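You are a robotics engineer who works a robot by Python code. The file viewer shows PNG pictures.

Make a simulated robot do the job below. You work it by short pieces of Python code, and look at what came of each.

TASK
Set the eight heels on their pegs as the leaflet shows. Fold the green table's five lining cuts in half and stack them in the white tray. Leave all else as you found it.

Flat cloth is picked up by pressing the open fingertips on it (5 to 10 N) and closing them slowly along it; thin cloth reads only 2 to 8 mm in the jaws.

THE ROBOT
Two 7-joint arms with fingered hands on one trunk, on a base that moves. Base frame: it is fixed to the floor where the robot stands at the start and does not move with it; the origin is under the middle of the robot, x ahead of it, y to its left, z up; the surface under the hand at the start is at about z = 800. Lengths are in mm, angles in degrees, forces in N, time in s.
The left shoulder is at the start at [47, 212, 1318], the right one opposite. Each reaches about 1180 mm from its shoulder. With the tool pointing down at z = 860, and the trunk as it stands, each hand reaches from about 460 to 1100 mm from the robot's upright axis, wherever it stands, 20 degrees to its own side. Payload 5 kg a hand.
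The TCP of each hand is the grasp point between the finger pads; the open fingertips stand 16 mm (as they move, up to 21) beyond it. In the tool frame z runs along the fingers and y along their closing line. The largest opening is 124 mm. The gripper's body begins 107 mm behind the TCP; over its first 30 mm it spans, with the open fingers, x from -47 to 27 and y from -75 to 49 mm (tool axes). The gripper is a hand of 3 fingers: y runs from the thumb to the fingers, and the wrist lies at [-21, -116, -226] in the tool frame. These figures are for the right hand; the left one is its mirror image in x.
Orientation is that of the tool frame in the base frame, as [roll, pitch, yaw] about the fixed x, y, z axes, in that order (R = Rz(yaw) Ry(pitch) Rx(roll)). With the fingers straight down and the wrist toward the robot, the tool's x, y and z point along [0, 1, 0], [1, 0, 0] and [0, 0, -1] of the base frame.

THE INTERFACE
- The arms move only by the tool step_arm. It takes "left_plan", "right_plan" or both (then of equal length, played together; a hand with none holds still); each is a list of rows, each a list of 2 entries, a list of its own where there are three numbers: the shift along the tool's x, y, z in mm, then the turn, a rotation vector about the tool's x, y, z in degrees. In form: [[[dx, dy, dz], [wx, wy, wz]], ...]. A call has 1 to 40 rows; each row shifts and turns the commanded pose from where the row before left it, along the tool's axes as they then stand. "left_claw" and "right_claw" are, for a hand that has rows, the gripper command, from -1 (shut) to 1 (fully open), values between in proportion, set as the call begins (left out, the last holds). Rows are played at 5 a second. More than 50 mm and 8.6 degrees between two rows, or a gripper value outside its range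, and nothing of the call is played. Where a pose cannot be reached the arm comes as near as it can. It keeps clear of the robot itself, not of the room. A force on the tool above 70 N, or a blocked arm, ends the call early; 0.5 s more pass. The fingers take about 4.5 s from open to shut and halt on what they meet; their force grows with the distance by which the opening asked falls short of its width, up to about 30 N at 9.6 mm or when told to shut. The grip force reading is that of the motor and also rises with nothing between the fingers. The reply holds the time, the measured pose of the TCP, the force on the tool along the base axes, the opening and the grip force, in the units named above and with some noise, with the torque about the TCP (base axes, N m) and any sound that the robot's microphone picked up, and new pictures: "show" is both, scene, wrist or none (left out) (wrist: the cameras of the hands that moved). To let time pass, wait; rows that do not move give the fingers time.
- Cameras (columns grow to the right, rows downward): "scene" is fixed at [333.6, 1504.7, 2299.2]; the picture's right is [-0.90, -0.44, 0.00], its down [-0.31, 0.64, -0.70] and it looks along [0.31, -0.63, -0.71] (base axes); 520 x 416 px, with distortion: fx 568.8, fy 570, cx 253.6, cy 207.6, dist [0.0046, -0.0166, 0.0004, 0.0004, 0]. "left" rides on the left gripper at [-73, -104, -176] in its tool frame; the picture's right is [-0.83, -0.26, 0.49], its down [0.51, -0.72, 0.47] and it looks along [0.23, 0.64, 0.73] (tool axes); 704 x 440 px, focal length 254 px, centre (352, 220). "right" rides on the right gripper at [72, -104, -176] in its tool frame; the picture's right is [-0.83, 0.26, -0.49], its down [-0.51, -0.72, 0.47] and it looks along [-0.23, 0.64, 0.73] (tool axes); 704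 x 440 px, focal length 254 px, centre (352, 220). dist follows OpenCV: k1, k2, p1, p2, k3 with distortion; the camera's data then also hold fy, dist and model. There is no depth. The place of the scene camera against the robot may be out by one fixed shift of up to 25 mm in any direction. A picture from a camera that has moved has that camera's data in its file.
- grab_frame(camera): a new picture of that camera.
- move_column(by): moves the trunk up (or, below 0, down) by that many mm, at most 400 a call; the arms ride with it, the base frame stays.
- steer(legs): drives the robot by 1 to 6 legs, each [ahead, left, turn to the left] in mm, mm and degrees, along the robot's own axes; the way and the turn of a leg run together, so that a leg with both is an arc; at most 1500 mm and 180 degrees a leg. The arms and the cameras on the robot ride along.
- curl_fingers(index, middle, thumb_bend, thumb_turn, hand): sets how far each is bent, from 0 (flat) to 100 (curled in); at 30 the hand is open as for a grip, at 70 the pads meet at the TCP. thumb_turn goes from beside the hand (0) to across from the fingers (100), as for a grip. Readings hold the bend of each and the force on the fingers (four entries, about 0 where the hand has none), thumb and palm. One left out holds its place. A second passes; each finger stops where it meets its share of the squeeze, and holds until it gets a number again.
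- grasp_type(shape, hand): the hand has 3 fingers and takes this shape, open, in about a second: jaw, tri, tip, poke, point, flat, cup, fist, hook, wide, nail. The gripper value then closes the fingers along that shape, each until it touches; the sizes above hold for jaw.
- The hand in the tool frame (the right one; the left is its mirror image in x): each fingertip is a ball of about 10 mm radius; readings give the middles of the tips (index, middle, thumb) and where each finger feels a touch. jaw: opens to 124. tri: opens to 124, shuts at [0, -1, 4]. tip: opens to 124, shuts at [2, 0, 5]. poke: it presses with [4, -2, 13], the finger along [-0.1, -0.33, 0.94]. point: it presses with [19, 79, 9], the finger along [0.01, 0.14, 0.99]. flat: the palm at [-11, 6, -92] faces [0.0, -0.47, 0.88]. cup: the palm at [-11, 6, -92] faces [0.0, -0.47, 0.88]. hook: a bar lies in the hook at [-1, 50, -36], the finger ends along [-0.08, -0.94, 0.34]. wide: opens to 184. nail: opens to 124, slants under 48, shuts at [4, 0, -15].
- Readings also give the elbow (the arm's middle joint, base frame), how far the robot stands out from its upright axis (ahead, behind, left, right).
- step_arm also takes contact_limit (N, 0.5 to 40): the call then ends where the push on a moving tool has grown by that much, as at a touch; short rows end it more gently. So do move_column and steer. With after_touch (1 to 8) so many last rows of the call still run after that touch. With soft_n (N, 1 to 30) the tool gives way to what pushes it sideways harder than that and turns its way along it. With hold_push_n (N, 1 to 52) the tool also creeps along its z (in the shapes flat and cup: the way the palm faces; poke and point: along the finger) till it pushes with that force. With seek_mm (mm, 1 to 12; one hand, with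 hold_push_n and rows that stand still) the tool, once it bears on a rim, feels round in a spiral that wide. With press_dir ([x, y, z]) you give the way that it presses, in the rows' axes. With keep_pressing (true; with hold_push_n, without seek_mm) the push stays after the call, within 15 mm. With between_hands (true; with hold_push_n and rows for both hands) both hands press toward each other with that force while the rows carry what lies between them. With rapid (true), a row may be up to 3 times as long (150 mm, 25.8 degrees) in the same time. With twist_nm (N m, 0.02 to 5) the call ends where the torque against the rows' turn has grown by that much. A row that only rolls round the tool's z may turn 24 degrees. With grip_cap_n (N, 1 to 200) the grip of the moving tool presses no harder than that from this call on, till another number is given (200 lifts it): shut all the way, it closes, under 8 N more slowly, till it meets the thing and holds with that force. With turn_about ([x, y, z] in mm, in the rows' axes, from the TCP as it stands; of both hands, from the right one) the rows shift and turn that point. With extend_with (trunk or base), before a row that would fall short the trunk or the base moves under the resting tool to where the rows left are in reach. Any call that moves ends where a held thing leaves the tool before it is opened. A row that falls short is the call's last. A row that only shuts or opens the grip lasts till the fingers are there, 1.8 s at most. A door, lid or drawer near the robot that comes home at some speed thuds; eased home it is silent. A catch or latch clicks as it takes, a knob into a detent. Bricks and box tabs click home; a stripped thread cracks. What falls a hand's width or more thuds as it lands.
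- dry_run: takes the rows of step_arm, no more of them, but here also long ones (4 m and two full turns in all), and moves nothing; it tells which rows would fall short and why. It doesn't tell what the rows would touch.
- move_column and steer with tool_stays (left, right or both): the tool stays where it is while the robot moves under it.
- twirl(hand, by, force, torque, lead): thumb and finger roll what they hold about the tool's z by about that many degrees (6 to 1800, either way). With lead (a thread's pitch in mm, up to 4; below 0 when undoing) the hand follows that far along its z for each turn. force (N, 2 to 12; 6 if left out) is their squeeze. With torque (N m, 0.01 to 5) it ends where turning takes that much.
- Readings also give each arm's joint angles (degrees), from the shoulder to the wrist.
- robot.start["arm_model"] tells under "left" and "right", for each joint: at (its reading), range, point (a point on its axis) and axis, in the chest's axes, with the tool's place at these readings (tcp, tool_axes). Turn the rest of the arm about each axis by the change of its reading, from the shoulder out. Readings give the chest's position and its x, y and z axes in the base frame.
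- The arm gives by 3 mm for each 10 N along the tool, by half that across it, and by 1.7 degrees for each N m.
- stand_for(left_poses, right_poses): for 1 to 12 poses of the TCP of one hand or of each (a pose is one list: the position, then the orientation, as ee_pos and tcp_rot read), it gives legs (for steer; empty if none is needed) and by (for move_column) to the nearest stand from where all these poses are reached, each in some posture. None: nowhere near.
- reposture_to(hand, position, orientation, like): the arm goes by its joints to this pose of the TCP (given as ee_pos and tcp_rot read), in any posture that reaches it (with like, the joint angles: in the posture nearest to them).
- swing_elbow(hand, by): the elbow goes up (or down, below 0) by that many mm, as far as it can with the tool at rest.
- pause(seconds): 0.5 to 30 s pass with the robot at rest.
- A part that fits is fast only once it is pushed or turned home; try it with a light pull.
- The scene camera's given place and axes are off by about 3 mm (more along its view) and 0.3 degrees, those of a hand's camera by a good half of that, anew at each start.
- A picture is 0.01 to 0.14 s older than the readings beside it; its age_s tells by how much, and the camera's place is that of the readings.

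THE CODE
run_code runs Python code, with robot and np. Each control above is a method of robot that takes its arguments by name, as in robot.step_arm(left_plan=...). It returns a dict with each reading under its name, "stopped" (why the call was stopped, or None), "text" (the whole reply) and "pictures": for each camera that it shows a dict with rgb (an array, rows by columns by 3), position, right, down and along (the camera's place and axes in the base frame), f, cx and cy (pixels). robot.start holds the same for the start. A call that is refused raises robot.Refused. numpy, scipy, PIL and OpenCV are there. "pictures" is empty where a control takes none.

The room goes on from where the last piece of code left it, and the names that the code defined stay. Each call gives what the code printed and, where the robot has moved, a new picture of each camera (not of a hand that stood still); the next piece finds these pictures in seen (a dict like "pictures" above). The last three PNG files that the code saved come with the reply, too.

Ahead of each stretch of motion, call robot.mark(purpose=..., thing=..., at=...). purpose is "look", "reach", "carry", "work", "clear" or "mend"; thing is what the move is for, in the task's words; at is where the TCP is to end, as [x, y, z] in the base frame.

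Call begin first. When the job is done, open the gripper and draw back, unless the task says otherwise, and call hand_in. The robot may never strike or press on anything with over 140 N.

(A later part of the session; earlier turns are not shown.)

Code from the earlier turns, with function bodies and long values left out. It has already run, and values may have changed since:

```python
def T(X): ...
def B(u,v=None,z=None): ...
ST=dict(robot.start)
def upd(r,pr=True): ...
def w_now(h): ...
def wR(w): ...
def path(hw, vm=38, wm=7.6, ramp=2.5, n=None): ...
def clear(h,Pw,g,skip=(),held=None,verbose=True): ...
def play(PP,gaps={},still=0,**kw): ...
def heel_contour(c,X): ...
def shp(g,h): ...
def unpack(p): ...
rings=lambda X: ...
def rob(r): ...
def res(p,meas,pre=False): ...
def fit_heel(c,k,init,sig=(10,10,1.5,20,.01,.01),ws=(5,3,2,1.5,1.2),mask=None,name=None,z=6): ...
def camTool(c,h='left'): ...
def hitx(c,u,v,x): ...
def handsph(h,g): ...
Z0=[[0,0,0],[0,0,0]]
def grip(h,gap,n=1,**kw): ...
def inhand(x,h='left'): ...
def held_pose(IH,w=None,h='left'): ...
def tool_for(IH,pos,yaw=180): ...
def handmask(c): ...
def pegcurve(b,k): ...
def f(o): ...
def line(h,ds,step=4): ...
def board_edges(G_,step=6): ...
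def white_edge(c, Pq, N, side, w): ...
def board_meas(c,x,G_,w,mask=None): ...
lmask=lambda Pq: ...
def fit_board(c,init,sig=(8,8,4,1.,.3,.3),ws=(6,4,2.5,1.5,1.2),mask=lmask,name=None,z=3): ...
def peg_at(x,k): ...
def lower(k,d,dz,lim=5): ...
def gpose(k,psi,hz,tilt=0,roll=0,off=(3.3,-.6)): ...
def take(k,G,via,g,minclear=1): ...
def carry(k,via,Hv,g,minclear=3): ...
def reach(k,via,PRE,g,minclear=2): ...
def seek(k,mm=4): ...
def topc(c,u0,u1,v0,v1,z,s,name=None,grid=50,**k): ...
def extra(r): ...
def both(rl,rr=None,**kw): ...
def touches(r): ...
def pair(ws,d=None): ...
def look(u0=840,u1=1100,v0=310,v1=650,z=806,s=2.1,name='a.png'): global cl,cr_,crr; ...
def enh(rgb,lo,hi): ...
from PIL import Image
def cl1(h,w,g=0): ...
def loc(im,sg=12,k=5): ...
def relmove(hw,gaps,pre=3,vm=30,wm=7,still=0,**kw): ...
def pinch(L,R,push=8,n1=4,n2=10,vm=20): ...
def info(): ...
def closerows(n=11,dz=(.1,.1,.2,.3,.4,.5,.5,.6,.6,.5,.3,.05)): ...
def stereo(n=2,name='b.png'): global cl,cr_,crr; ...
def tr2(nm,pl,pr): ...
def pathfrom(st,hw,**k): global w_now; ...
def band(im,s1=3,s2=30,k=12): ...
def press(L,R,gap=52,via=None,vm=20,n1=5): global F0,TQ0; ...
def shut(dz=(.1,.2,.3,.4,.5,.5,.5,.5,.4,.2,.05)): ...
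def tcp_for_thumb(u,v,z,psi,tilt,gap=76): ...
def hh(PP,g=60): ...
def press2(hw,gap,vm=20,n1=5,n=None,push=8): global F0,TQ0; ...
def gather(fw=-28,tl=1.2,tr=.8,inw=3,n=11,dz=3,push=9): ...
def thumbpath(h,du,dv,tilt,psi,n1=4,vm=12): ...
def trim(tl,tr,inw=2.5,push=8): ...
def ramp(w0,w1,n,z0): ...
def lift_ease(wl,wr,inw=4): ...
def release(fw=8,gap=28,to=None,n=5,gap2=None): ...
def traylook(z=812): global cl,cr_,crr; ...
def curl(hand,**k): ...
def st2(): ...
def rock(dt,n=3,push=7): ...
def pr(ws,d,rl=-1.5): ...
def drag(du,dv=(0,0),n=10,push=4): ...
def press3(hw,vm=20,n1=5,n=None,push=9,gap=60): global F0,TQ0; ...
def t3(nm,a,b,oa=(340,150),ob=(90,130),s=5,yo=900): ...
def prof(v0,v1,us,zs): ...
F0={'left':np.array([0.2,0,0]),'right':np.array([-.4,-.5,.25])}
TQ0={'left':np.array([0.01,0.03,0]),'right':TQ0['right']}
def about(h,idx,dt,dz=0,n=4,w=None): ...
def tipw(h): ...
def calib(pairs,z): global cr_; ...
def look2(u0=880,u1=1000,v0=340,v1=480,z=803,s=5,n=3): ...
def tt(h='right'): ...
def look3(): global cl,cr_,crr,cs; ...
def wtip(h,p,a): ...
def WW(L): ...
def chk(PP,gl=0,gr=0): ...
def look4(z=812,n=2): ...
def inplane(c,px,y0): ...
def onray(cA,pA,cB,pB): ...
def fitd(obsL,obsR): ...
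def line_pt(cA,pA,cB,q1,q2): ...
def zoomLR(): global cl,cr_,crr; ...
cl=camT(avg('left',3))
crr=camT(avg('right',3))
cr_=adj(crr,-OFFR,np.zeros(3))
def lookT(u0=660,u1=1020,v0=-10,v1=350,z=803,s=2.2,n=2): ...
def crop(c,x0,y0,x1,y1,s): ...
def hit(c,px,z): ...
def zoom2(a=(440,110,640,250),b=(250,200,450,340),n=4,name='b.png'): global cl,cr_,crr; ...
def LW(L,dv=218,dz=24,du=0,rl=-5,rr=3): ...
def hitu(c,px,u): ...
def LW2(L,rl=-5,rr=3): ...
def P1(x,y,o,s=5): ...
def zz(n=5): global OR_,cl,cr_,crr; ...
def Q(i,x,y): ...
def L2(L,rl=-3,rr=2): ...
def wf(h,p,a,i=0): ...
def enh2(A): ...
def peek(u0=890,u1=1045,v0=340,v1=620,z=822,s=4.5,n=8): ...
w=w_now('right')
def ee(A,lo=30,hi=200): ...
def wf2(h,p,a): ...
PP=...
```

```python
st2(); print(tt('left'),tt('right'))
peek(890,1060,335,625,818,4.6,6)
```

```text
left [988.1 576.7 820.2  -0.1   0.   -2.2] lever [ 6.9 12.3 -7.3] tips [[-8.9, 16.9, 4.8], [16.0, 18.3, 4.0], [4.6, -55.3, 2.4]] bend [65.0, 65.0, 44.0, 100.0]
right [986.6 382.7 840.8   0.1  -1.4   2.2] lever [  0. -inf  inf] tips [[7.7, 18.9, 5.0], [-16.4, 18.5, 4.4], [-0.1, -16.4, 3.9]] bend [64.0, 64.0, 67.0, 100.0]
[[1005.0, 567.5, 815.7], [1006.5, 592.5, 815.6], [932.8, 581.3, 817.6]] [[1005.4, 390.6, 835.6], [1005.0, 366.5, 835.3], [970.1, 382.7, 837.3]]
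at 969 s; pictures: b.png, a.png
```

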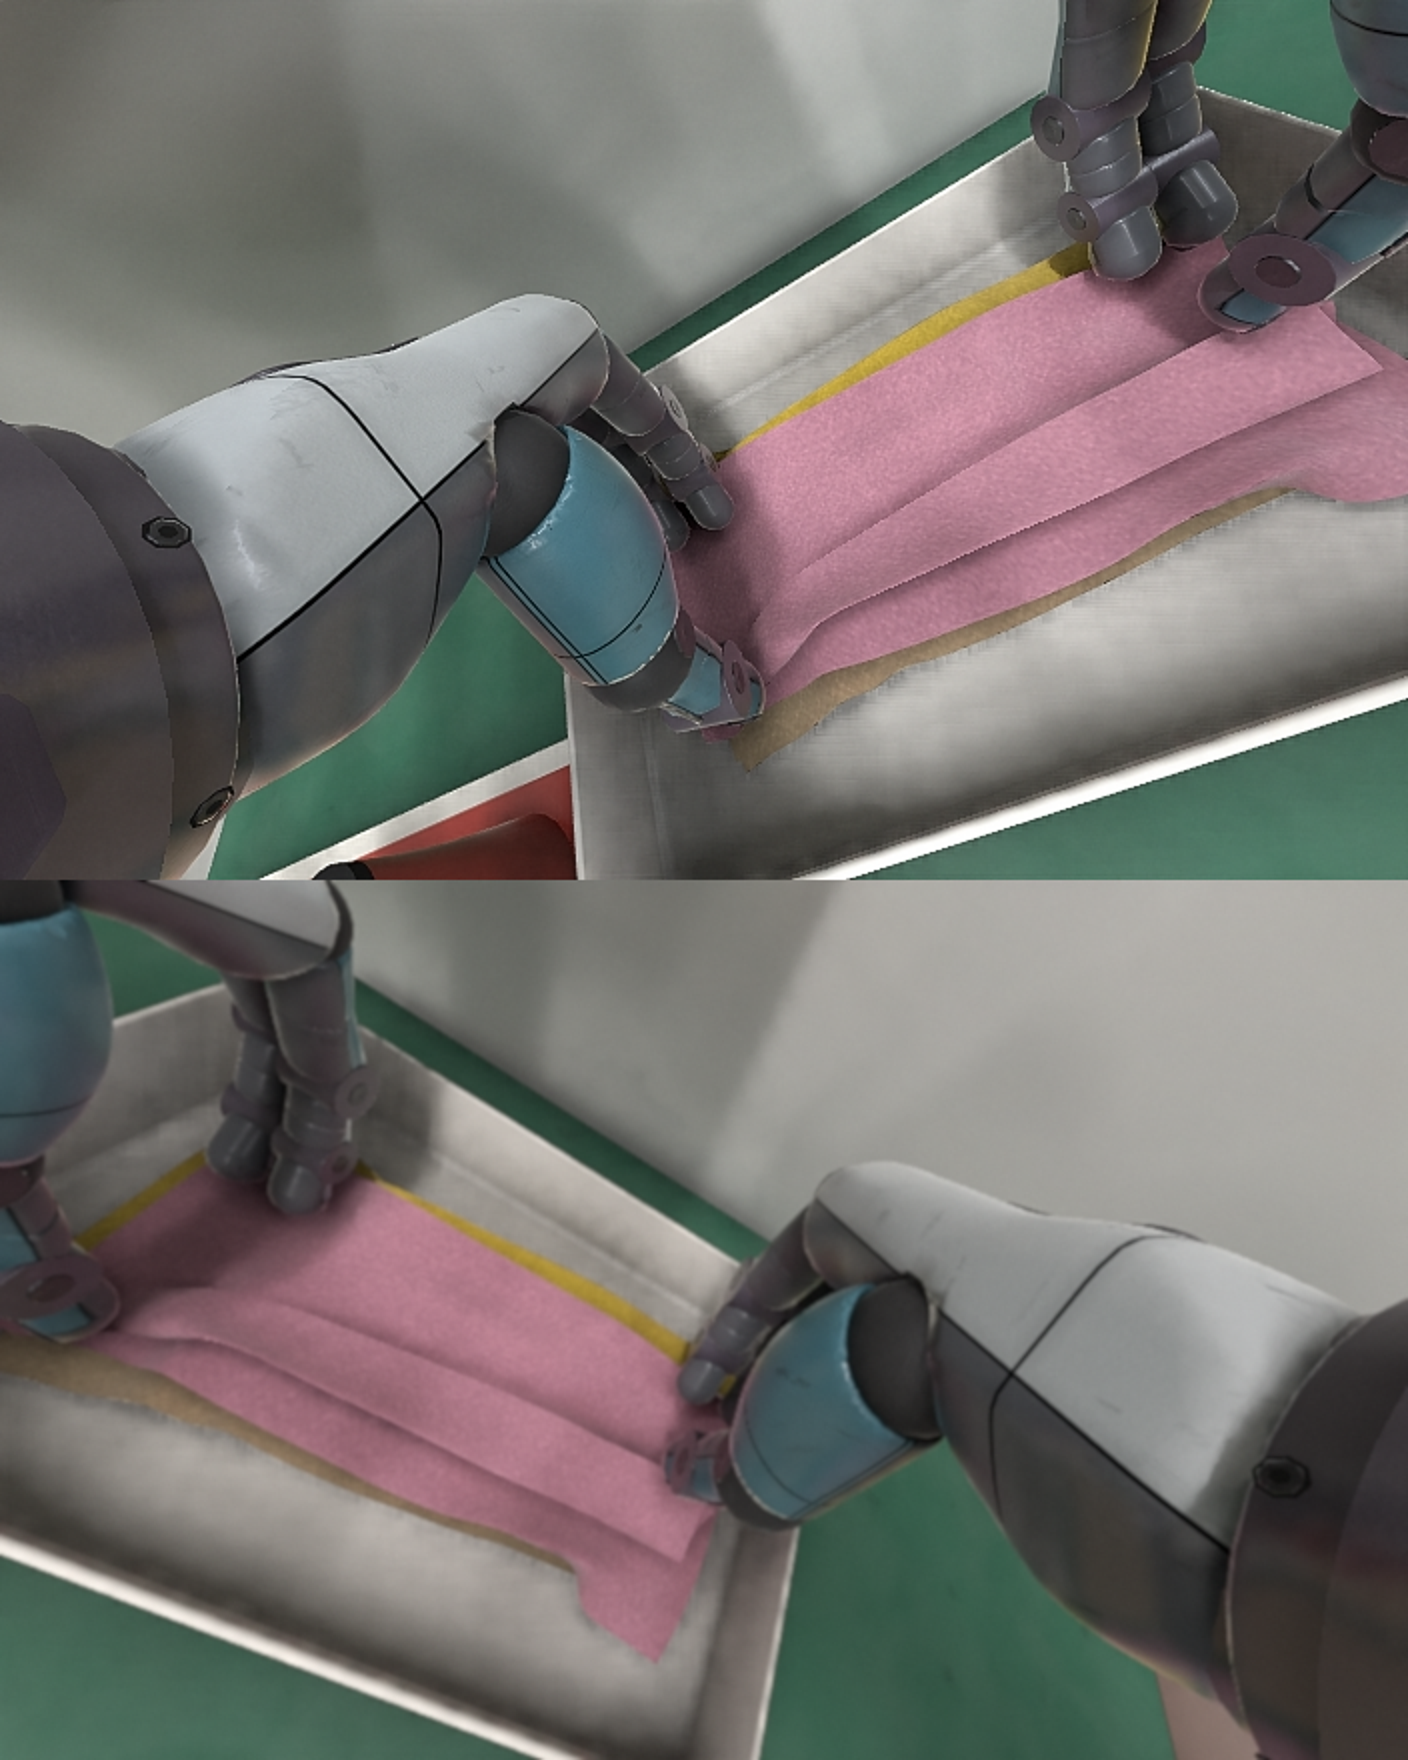

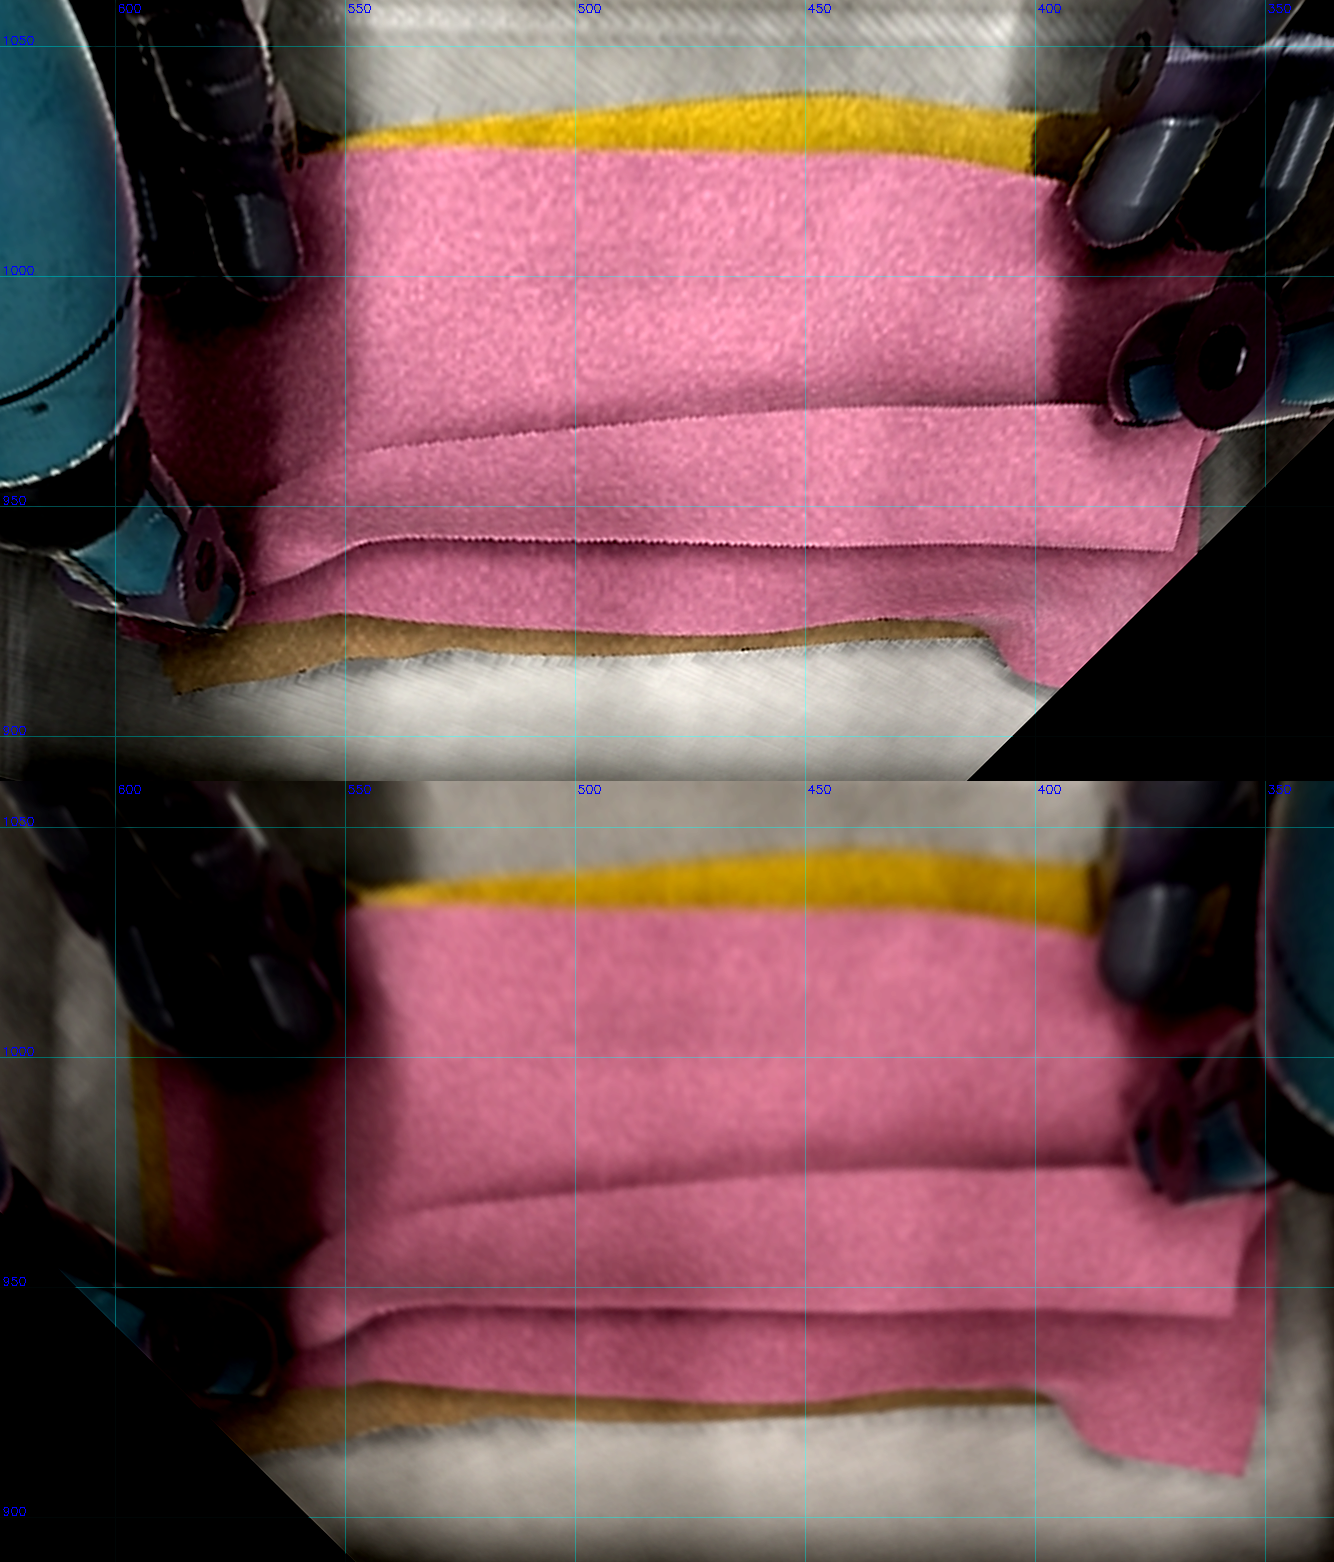

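```python
def press1(h,ws,n1=5,push=8,vm=20,gap=60):
    PP=path({h:ws},vm=vm)
    clear(h,PP[h],gap)
    play(PP)
    TQ0[h]=T(np.array(ST[h+'_torque'],float));F0[h]=T(np.array(ST[h+'_contact_force'],float))
    r=upd(robot.step_arm(**{h+'_plan':[Z0]*n1},hold_push_n=push));extra(r);st2()
w=wf('right',[963,388,826],[0,0.3,2.0],2);print(w)
robot.mark(purpose='mend',thing='pink lining cut',at=B([w[0],w[1],821]).tolist())
press1('right',[w],push=8)
print(tt('right'))
peek(890,1060,335,625,818,4.6,4)
```

```text
[979.37935493 387.9608361  829.98687824   0.           0.3          2.        ]
right 3 rows; ik err 0.0; q [ 89.   0. -91.  57.  38. -60.  72.] hand-table 14@3; hand-tray 18@0;
t 969.8 right [979.3 387.7 830.    0.2   0.6   2. ] F [0.1 0.  0.1] gap 21.2 grip 0.1 ff [0.1, 0.1, 0.0, 0.0, 0.1, 0.1] q [ 88.   0. -91.  57.  38. -60.  72.] el [ 607.   10. 1154.]
["right joints allow a turn about the tool's z of: [50.0, -80.0]"]
left [987.6 576.6 820.4  -0.1   0.   -2.2] lever [ 6.2 12.5  3.2] tips [[-8.9, 16.9, 4.8], [16.0, 18.3, 4.0], [4.6, -55.3, 2.4]] bend [65.0, 65.0, 44.0, 100.0]
right [979.7 388.1 821.4   0.2   0.6   2.1] lever [ 8.  -0.9 -1.5] tips [[7.7, 18.9, 5.0], [-16.4, 18.5, 4.4], [-0.1, -16.4, 3.9]] bend [64.0, 64.0, 67.0, 100.0]
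[[998.6, 396.1, 816.9], [998.3, 372.0, 816.6], [963.3, 388.1, 817.3]]
at 971 s; pictures: scene, right, b.png, a.png
```

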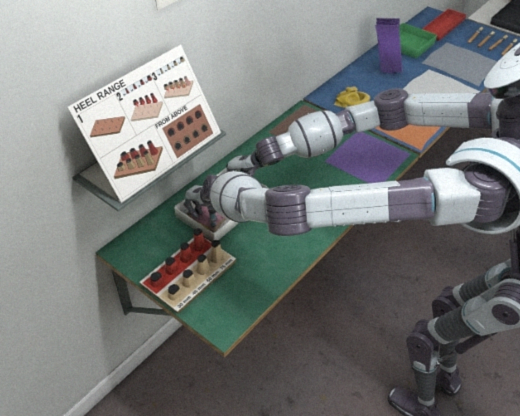

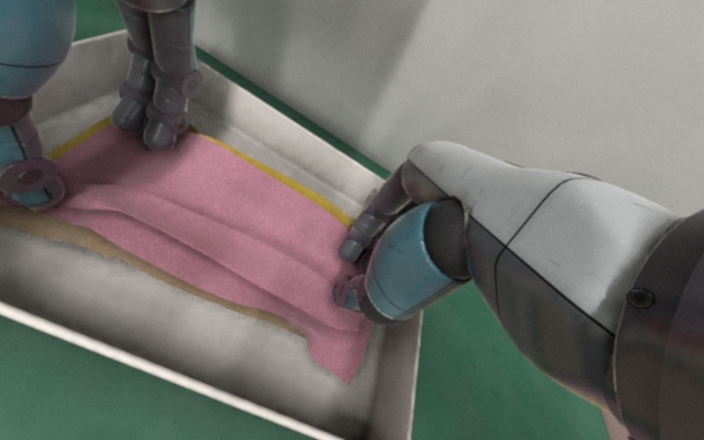

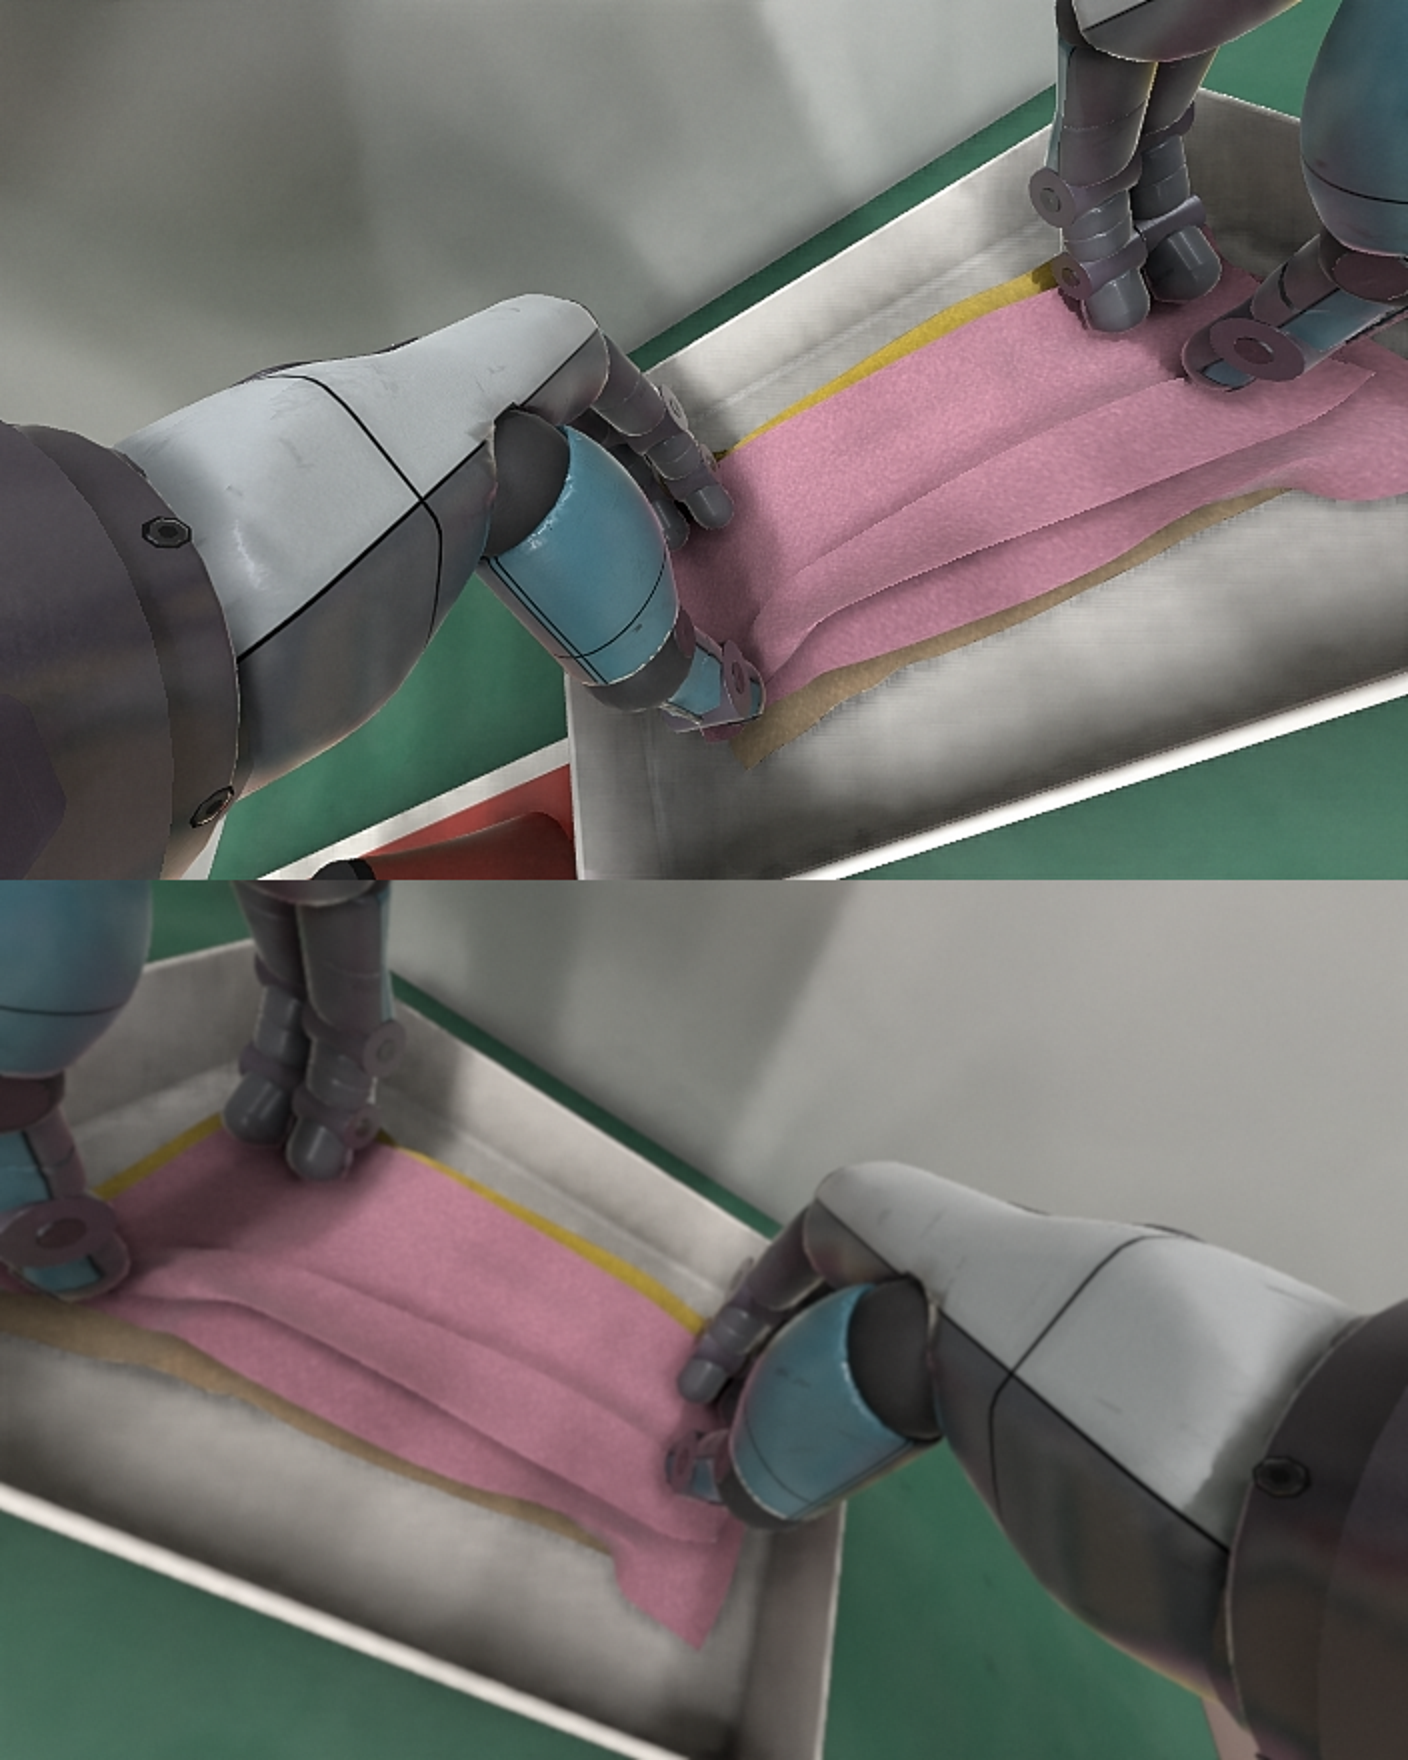

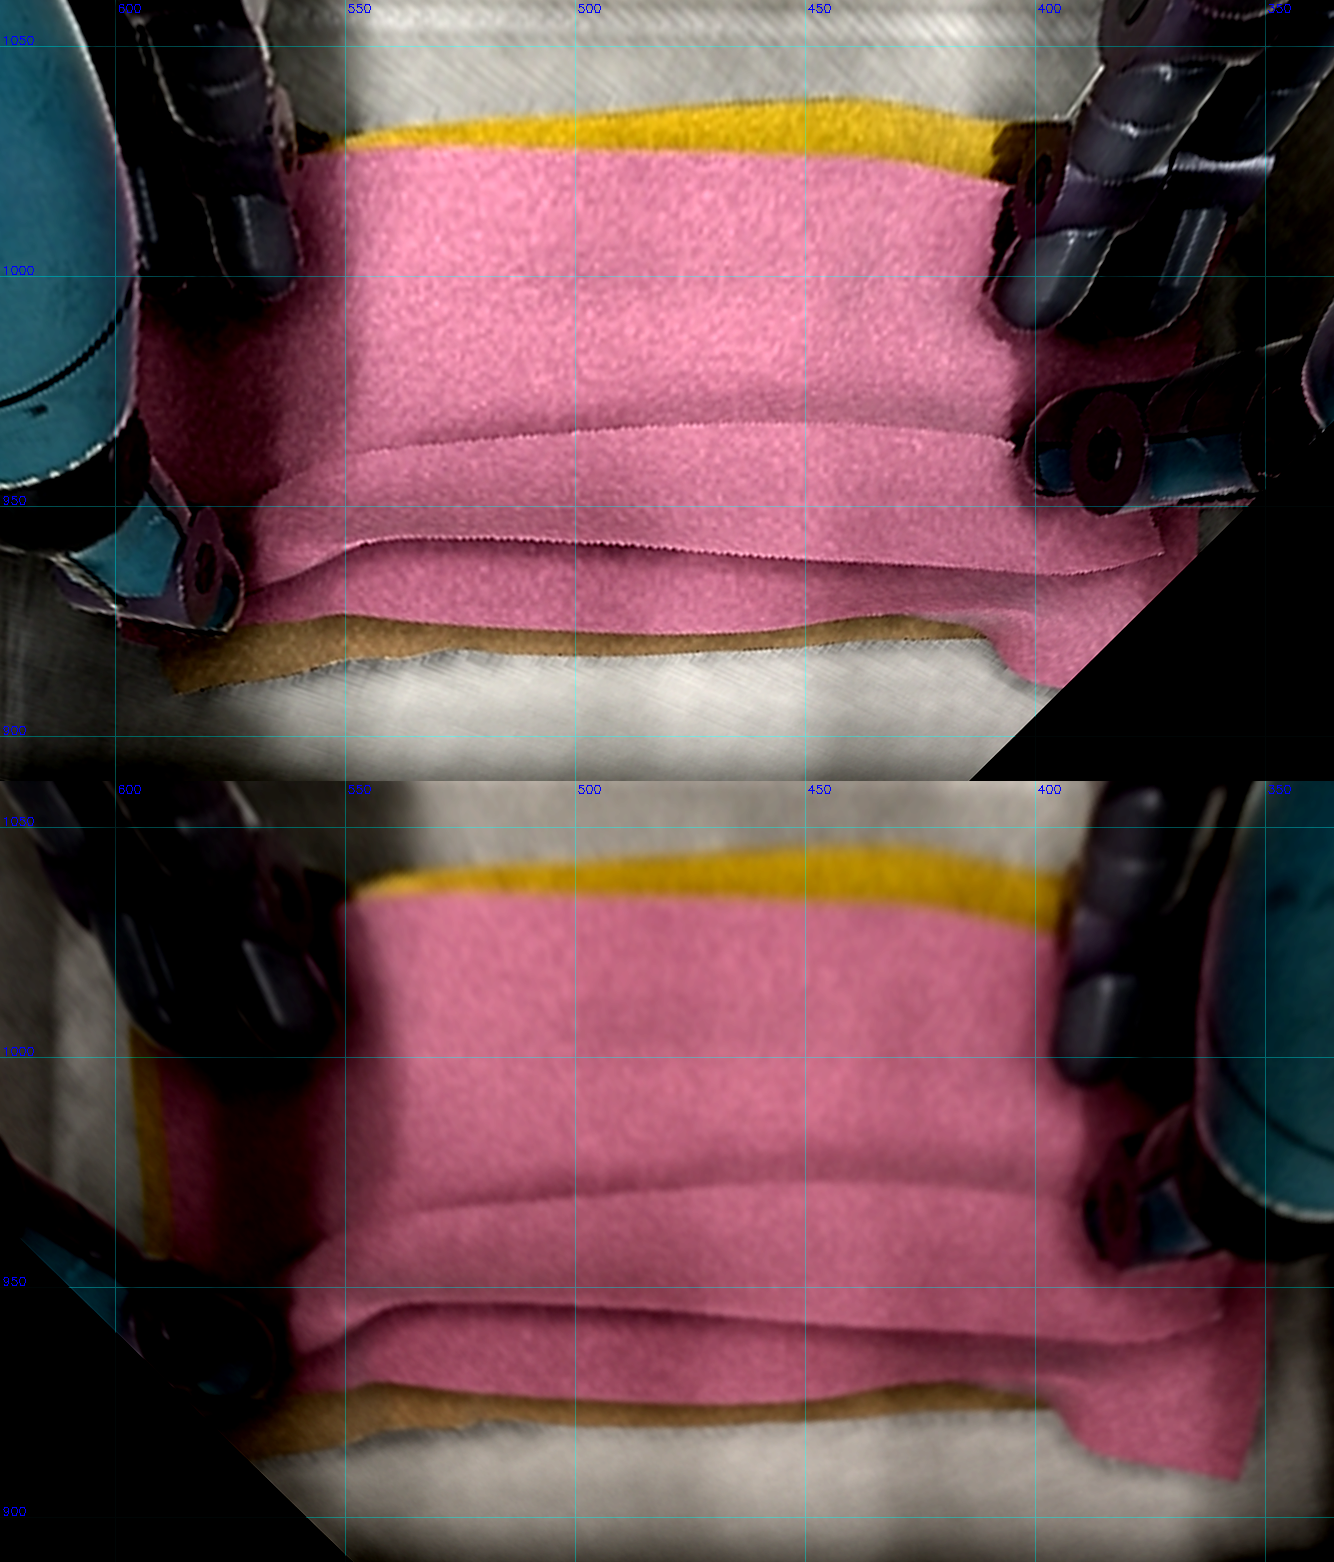

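```python
curl('right',thumb_bend=55);st2();print(tt('right'))
peek(890,1060,335,625,818,4.6,4)
```

```text
left [987.7 576.6 820.3  -0.1   0.   -2.2] lever [ 7.  14.9 -0.6] tips [[-8.9, 16.9, 4.8], [16.0, 18.3, 4.0], [4.6, -55.3, 2.4]] bend [65.0, 65.0, 44.0, 100.0]
right [980.1 388.2 820.9   0.2   0.7   2. ] lever [ 7.4  7.9 -3.6] tips [[7.7, 18.9, 5.0], [-15.6, 17.6, 5.5], [-1.0, -32.0, 2.9]] bend [64.0, 65.0, 59.0, 100.0]
[[999.1, 396.2, 816.4], [997.9, 372.9, 815.1], [948.2, 387.3, 817.6]]
at 972 s; pictures: scene, right, b.png, a.png
```

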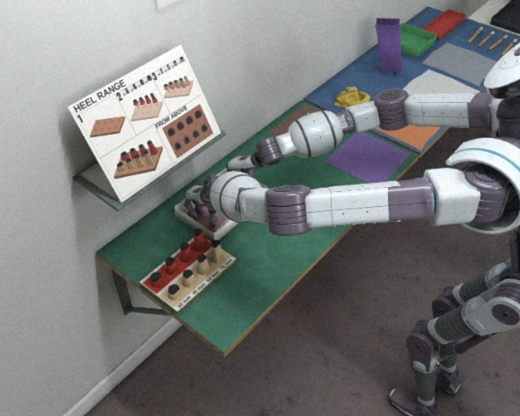

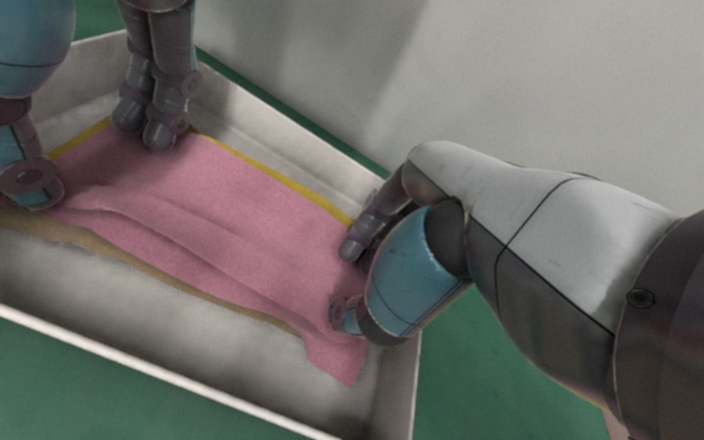

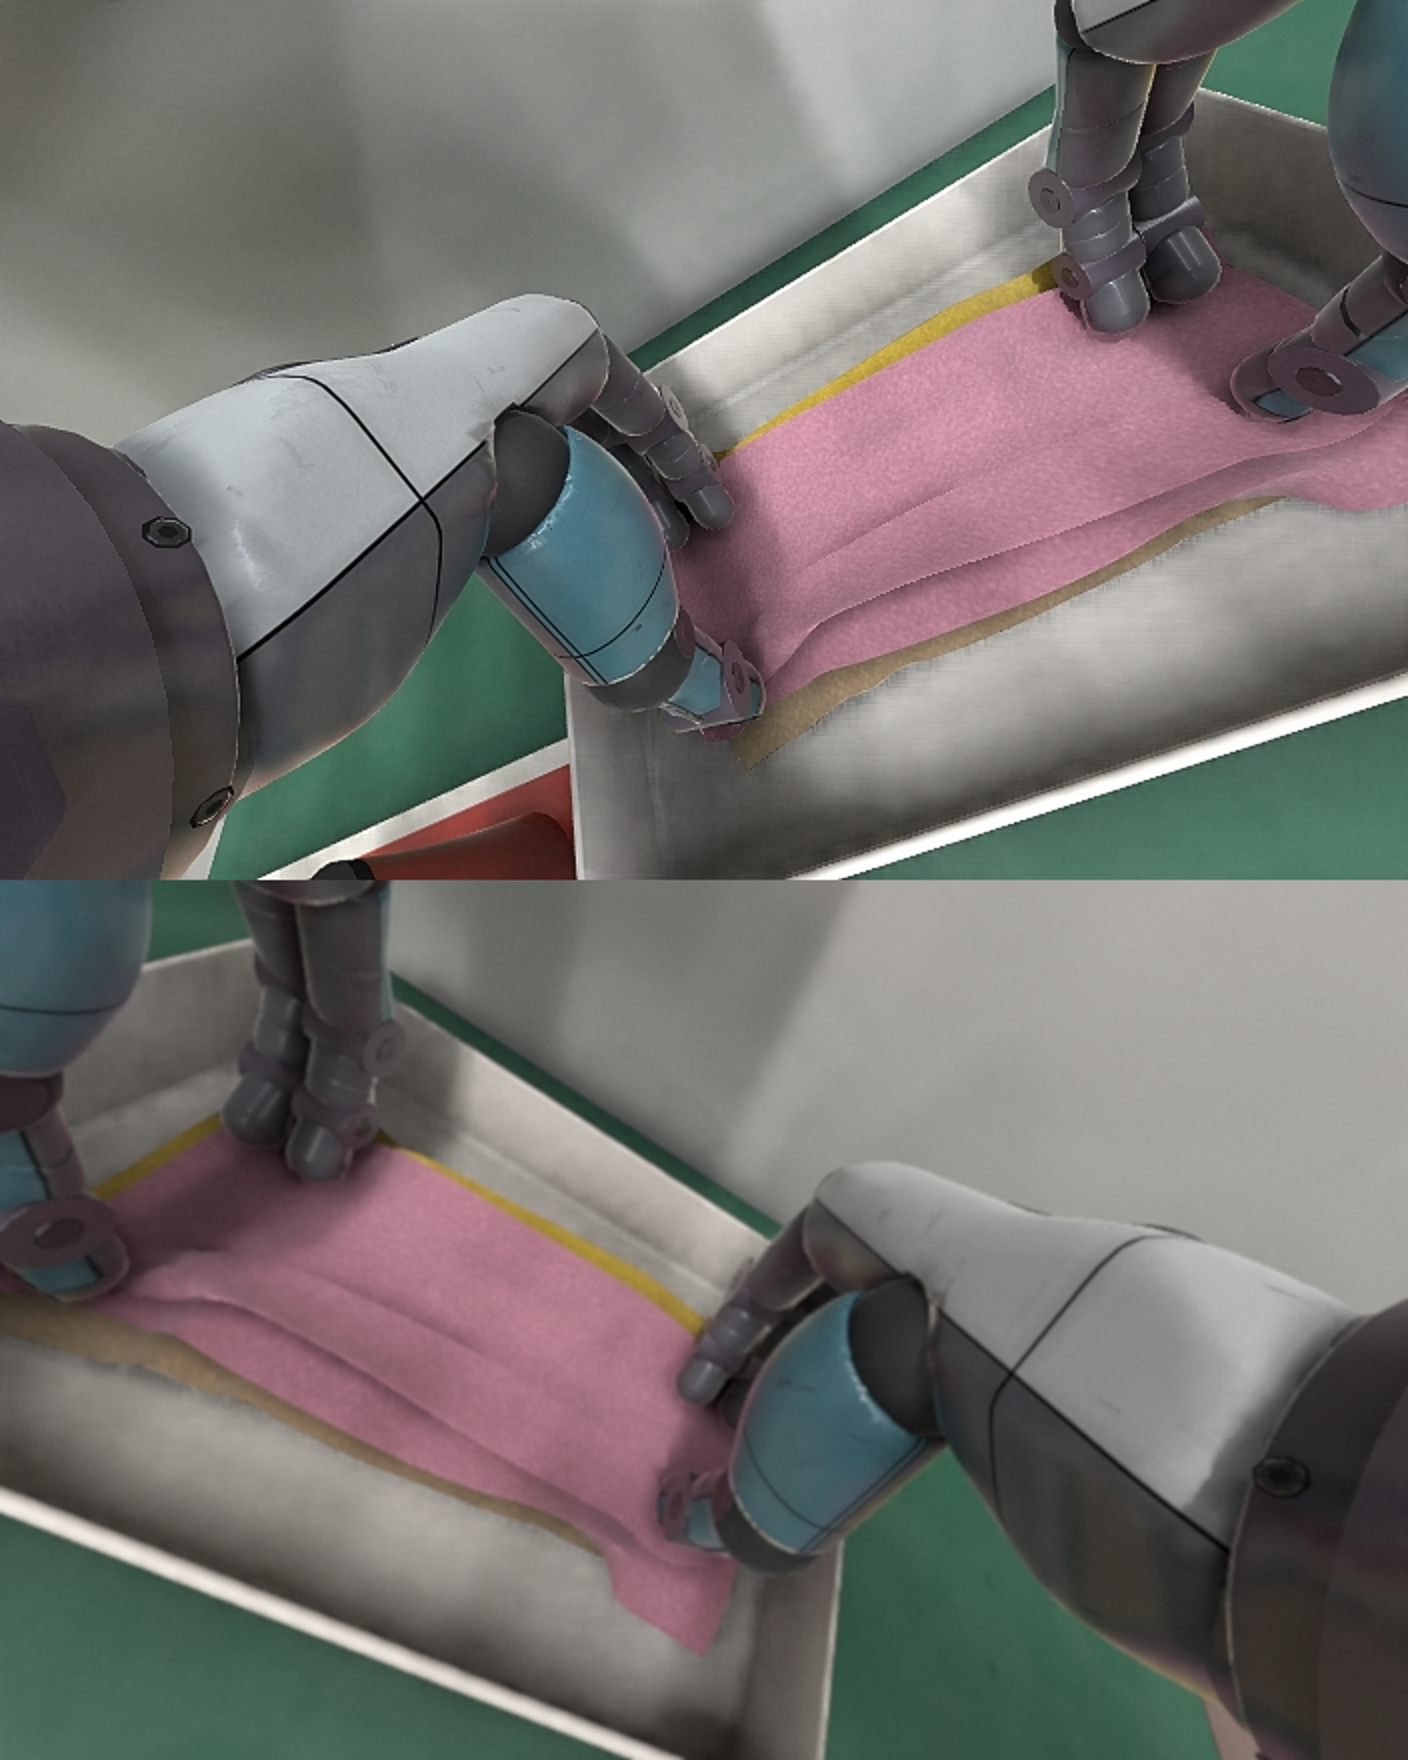

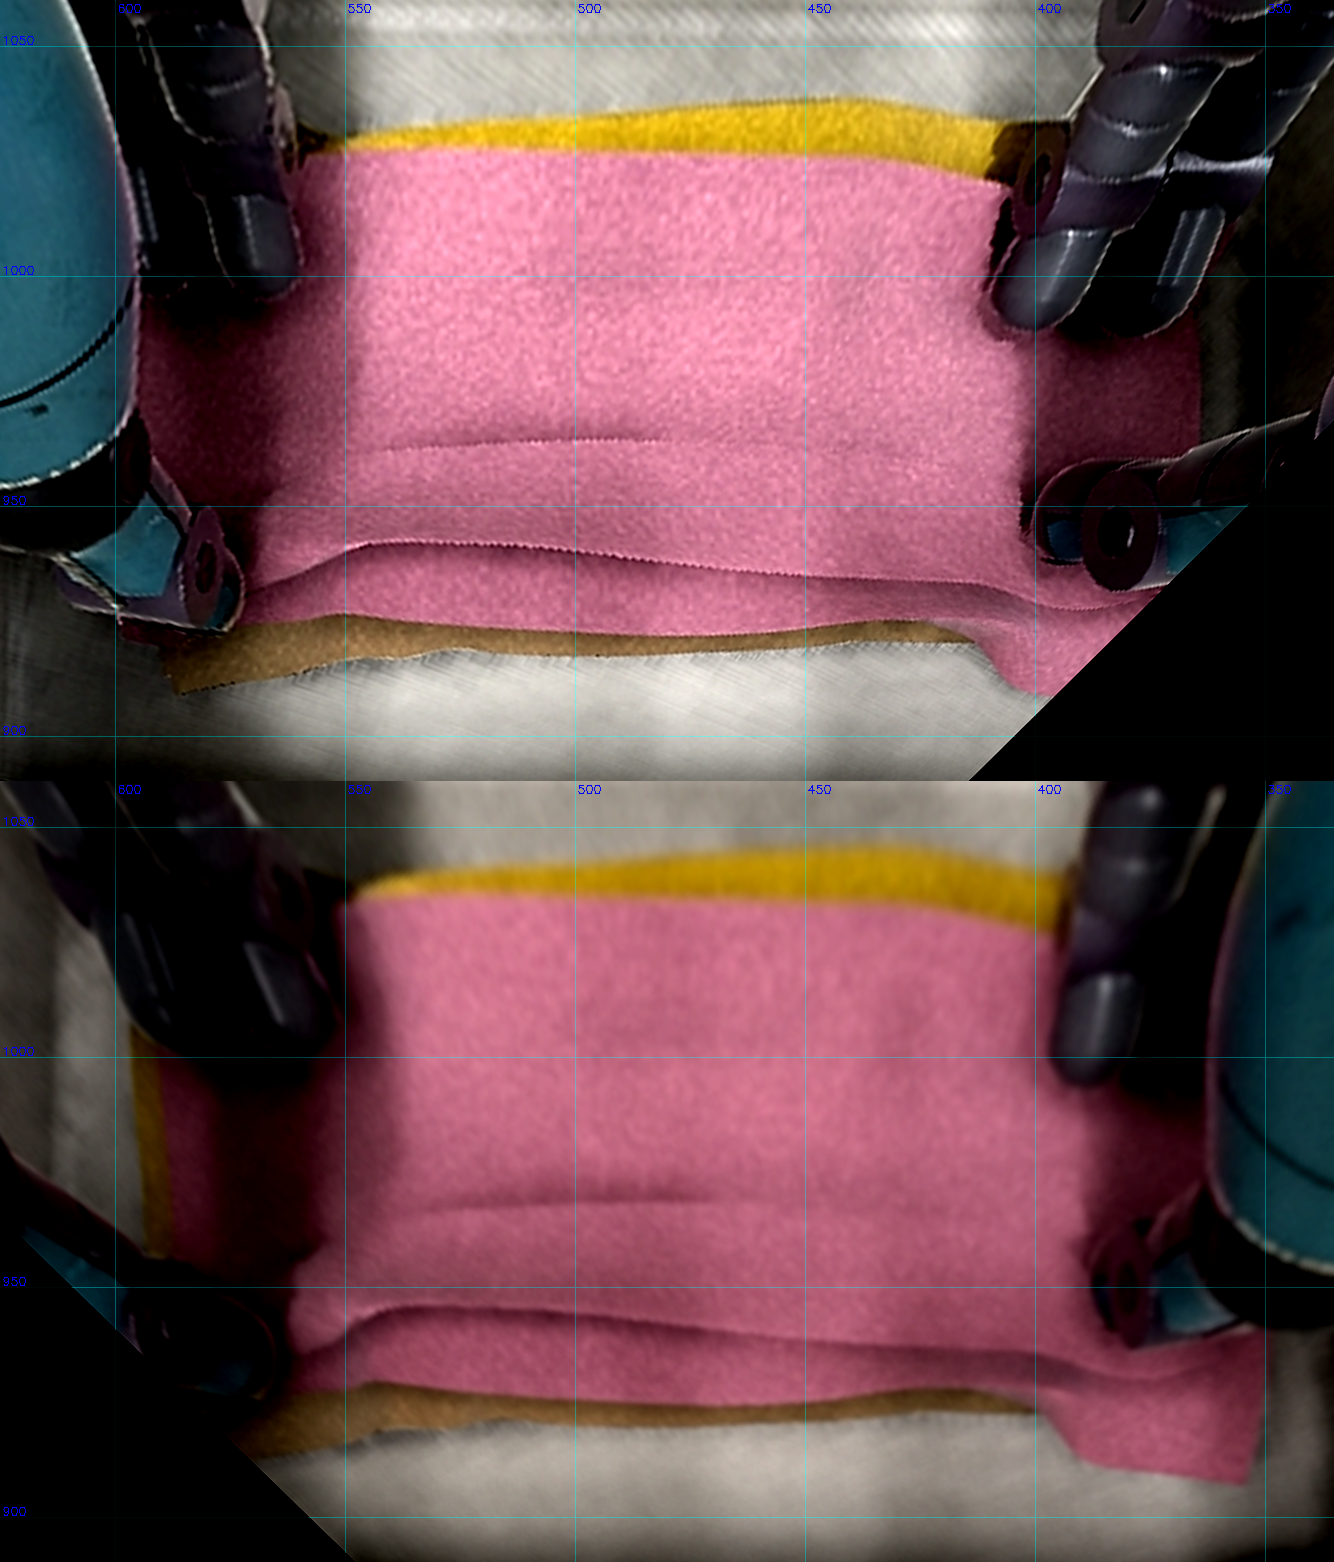

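```python
stereo(16,'c.png')
A=crop(crr,270,280,400,400,9);Bq=crop(crr,10,150,140,270,9)
def st_(a):
    a=a.astype(float);g=a.mean(2,keepdims=True);lo,hi=np.percentile(g,[3,99]);return np.clip((a-lo*.8)/(hi-lo*.8)*230,0,255).astype(np.uint8)
Image.fromarray(st_(A)).save('a.png')
Image.fromarray(np.vstack([st_(crop(cl,560,160,704,270,9)),st_(crop(cl,330,270,474,390,9))])).save('b.png')
Image.fromarray(st_(Bq)).save('c.png')
```

```text
at 972 s; pictures: a.png, c.png
```

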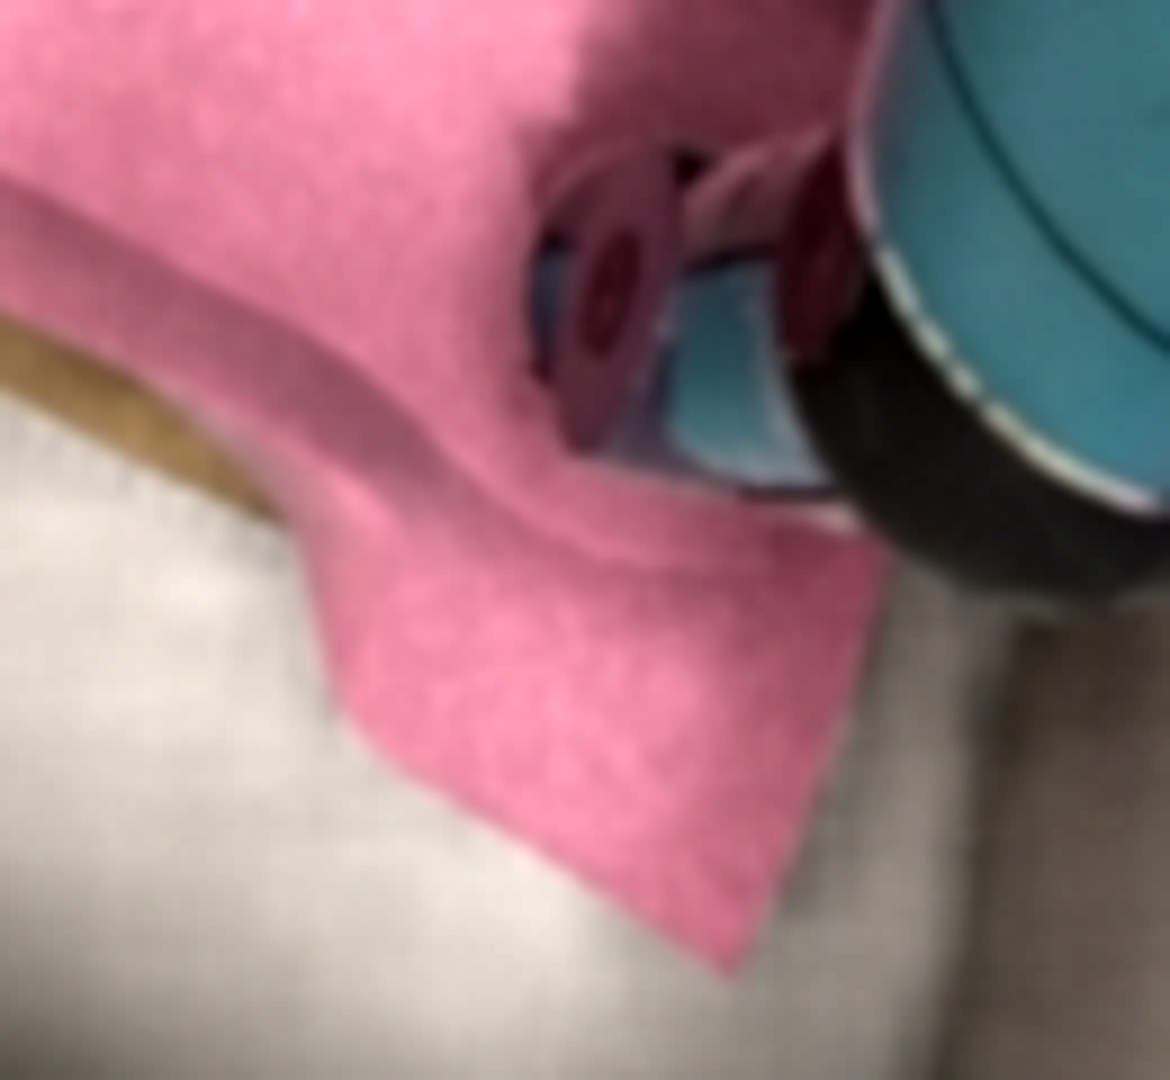

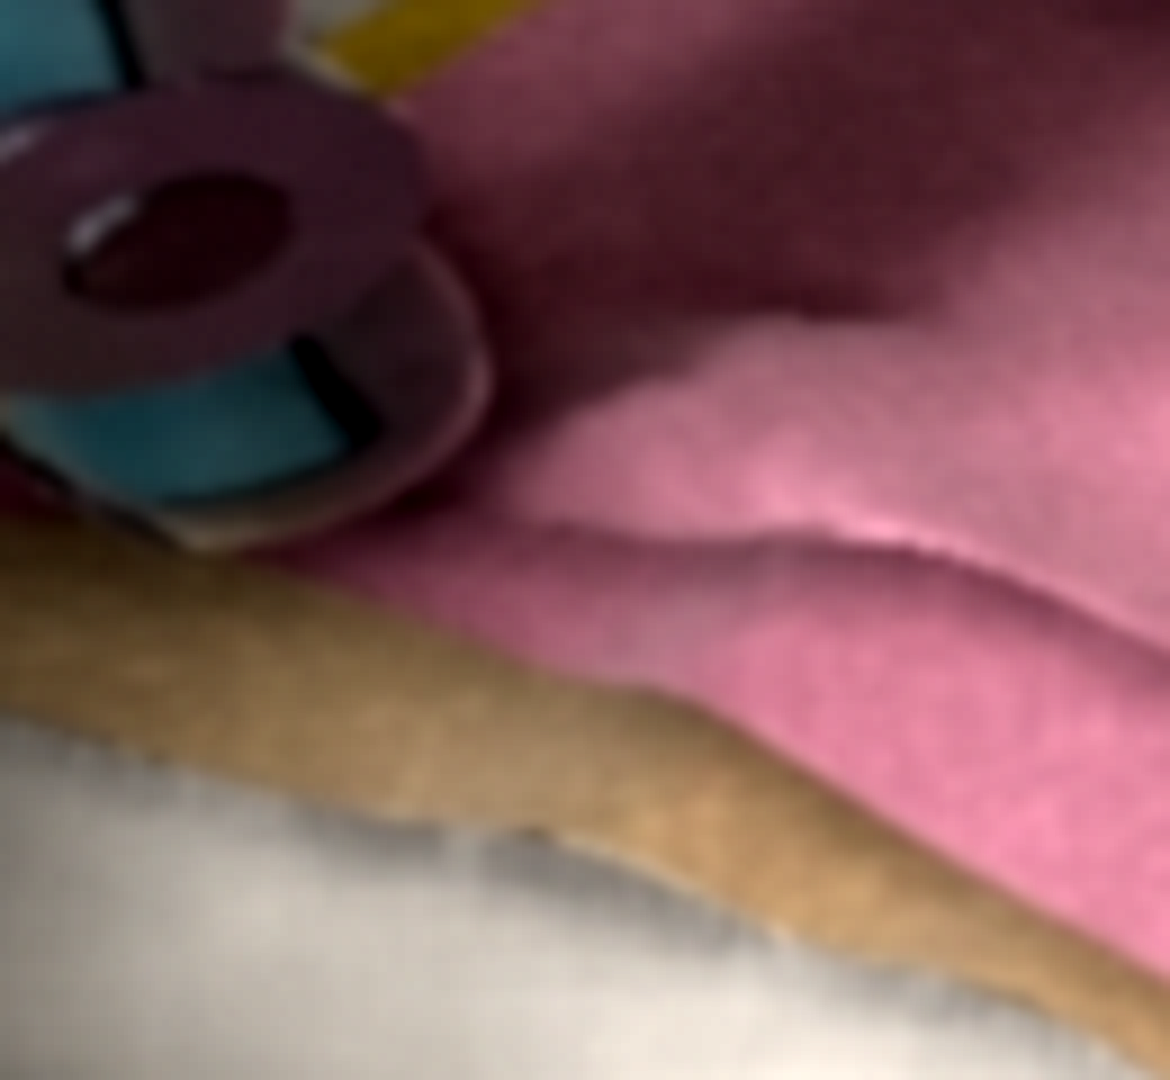

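```python
stereo(24,'c.png')
from scipy.ndimage import gaussian_filter
def en2(c,u0,u1,v0,v1,z,s,lo,hi,sg=2.0):
    A=topc(c,u0,u1,v0,v1,z,s).astype(float);g=gaussian_filter(A[...,0],sg)
    m=np.median(g[g.shape[0]//3:g.shape[0]//2,g.shape[1]//3:2*g.shape[1]//3])
    return np.clip((g/m-lo)/(hi-lo)*255,0,255).astype(np.uint8)
Image.fromarray(np.vstack([en2(cl,900,1040,350,600,820,5,.7,1.1),en2(cr_,900,1040,350,600,820,5,.7,1.1)])).save('a.png')
import os;os.remove('c.png')
```

```text
at 972 s; pictures: a.png
```

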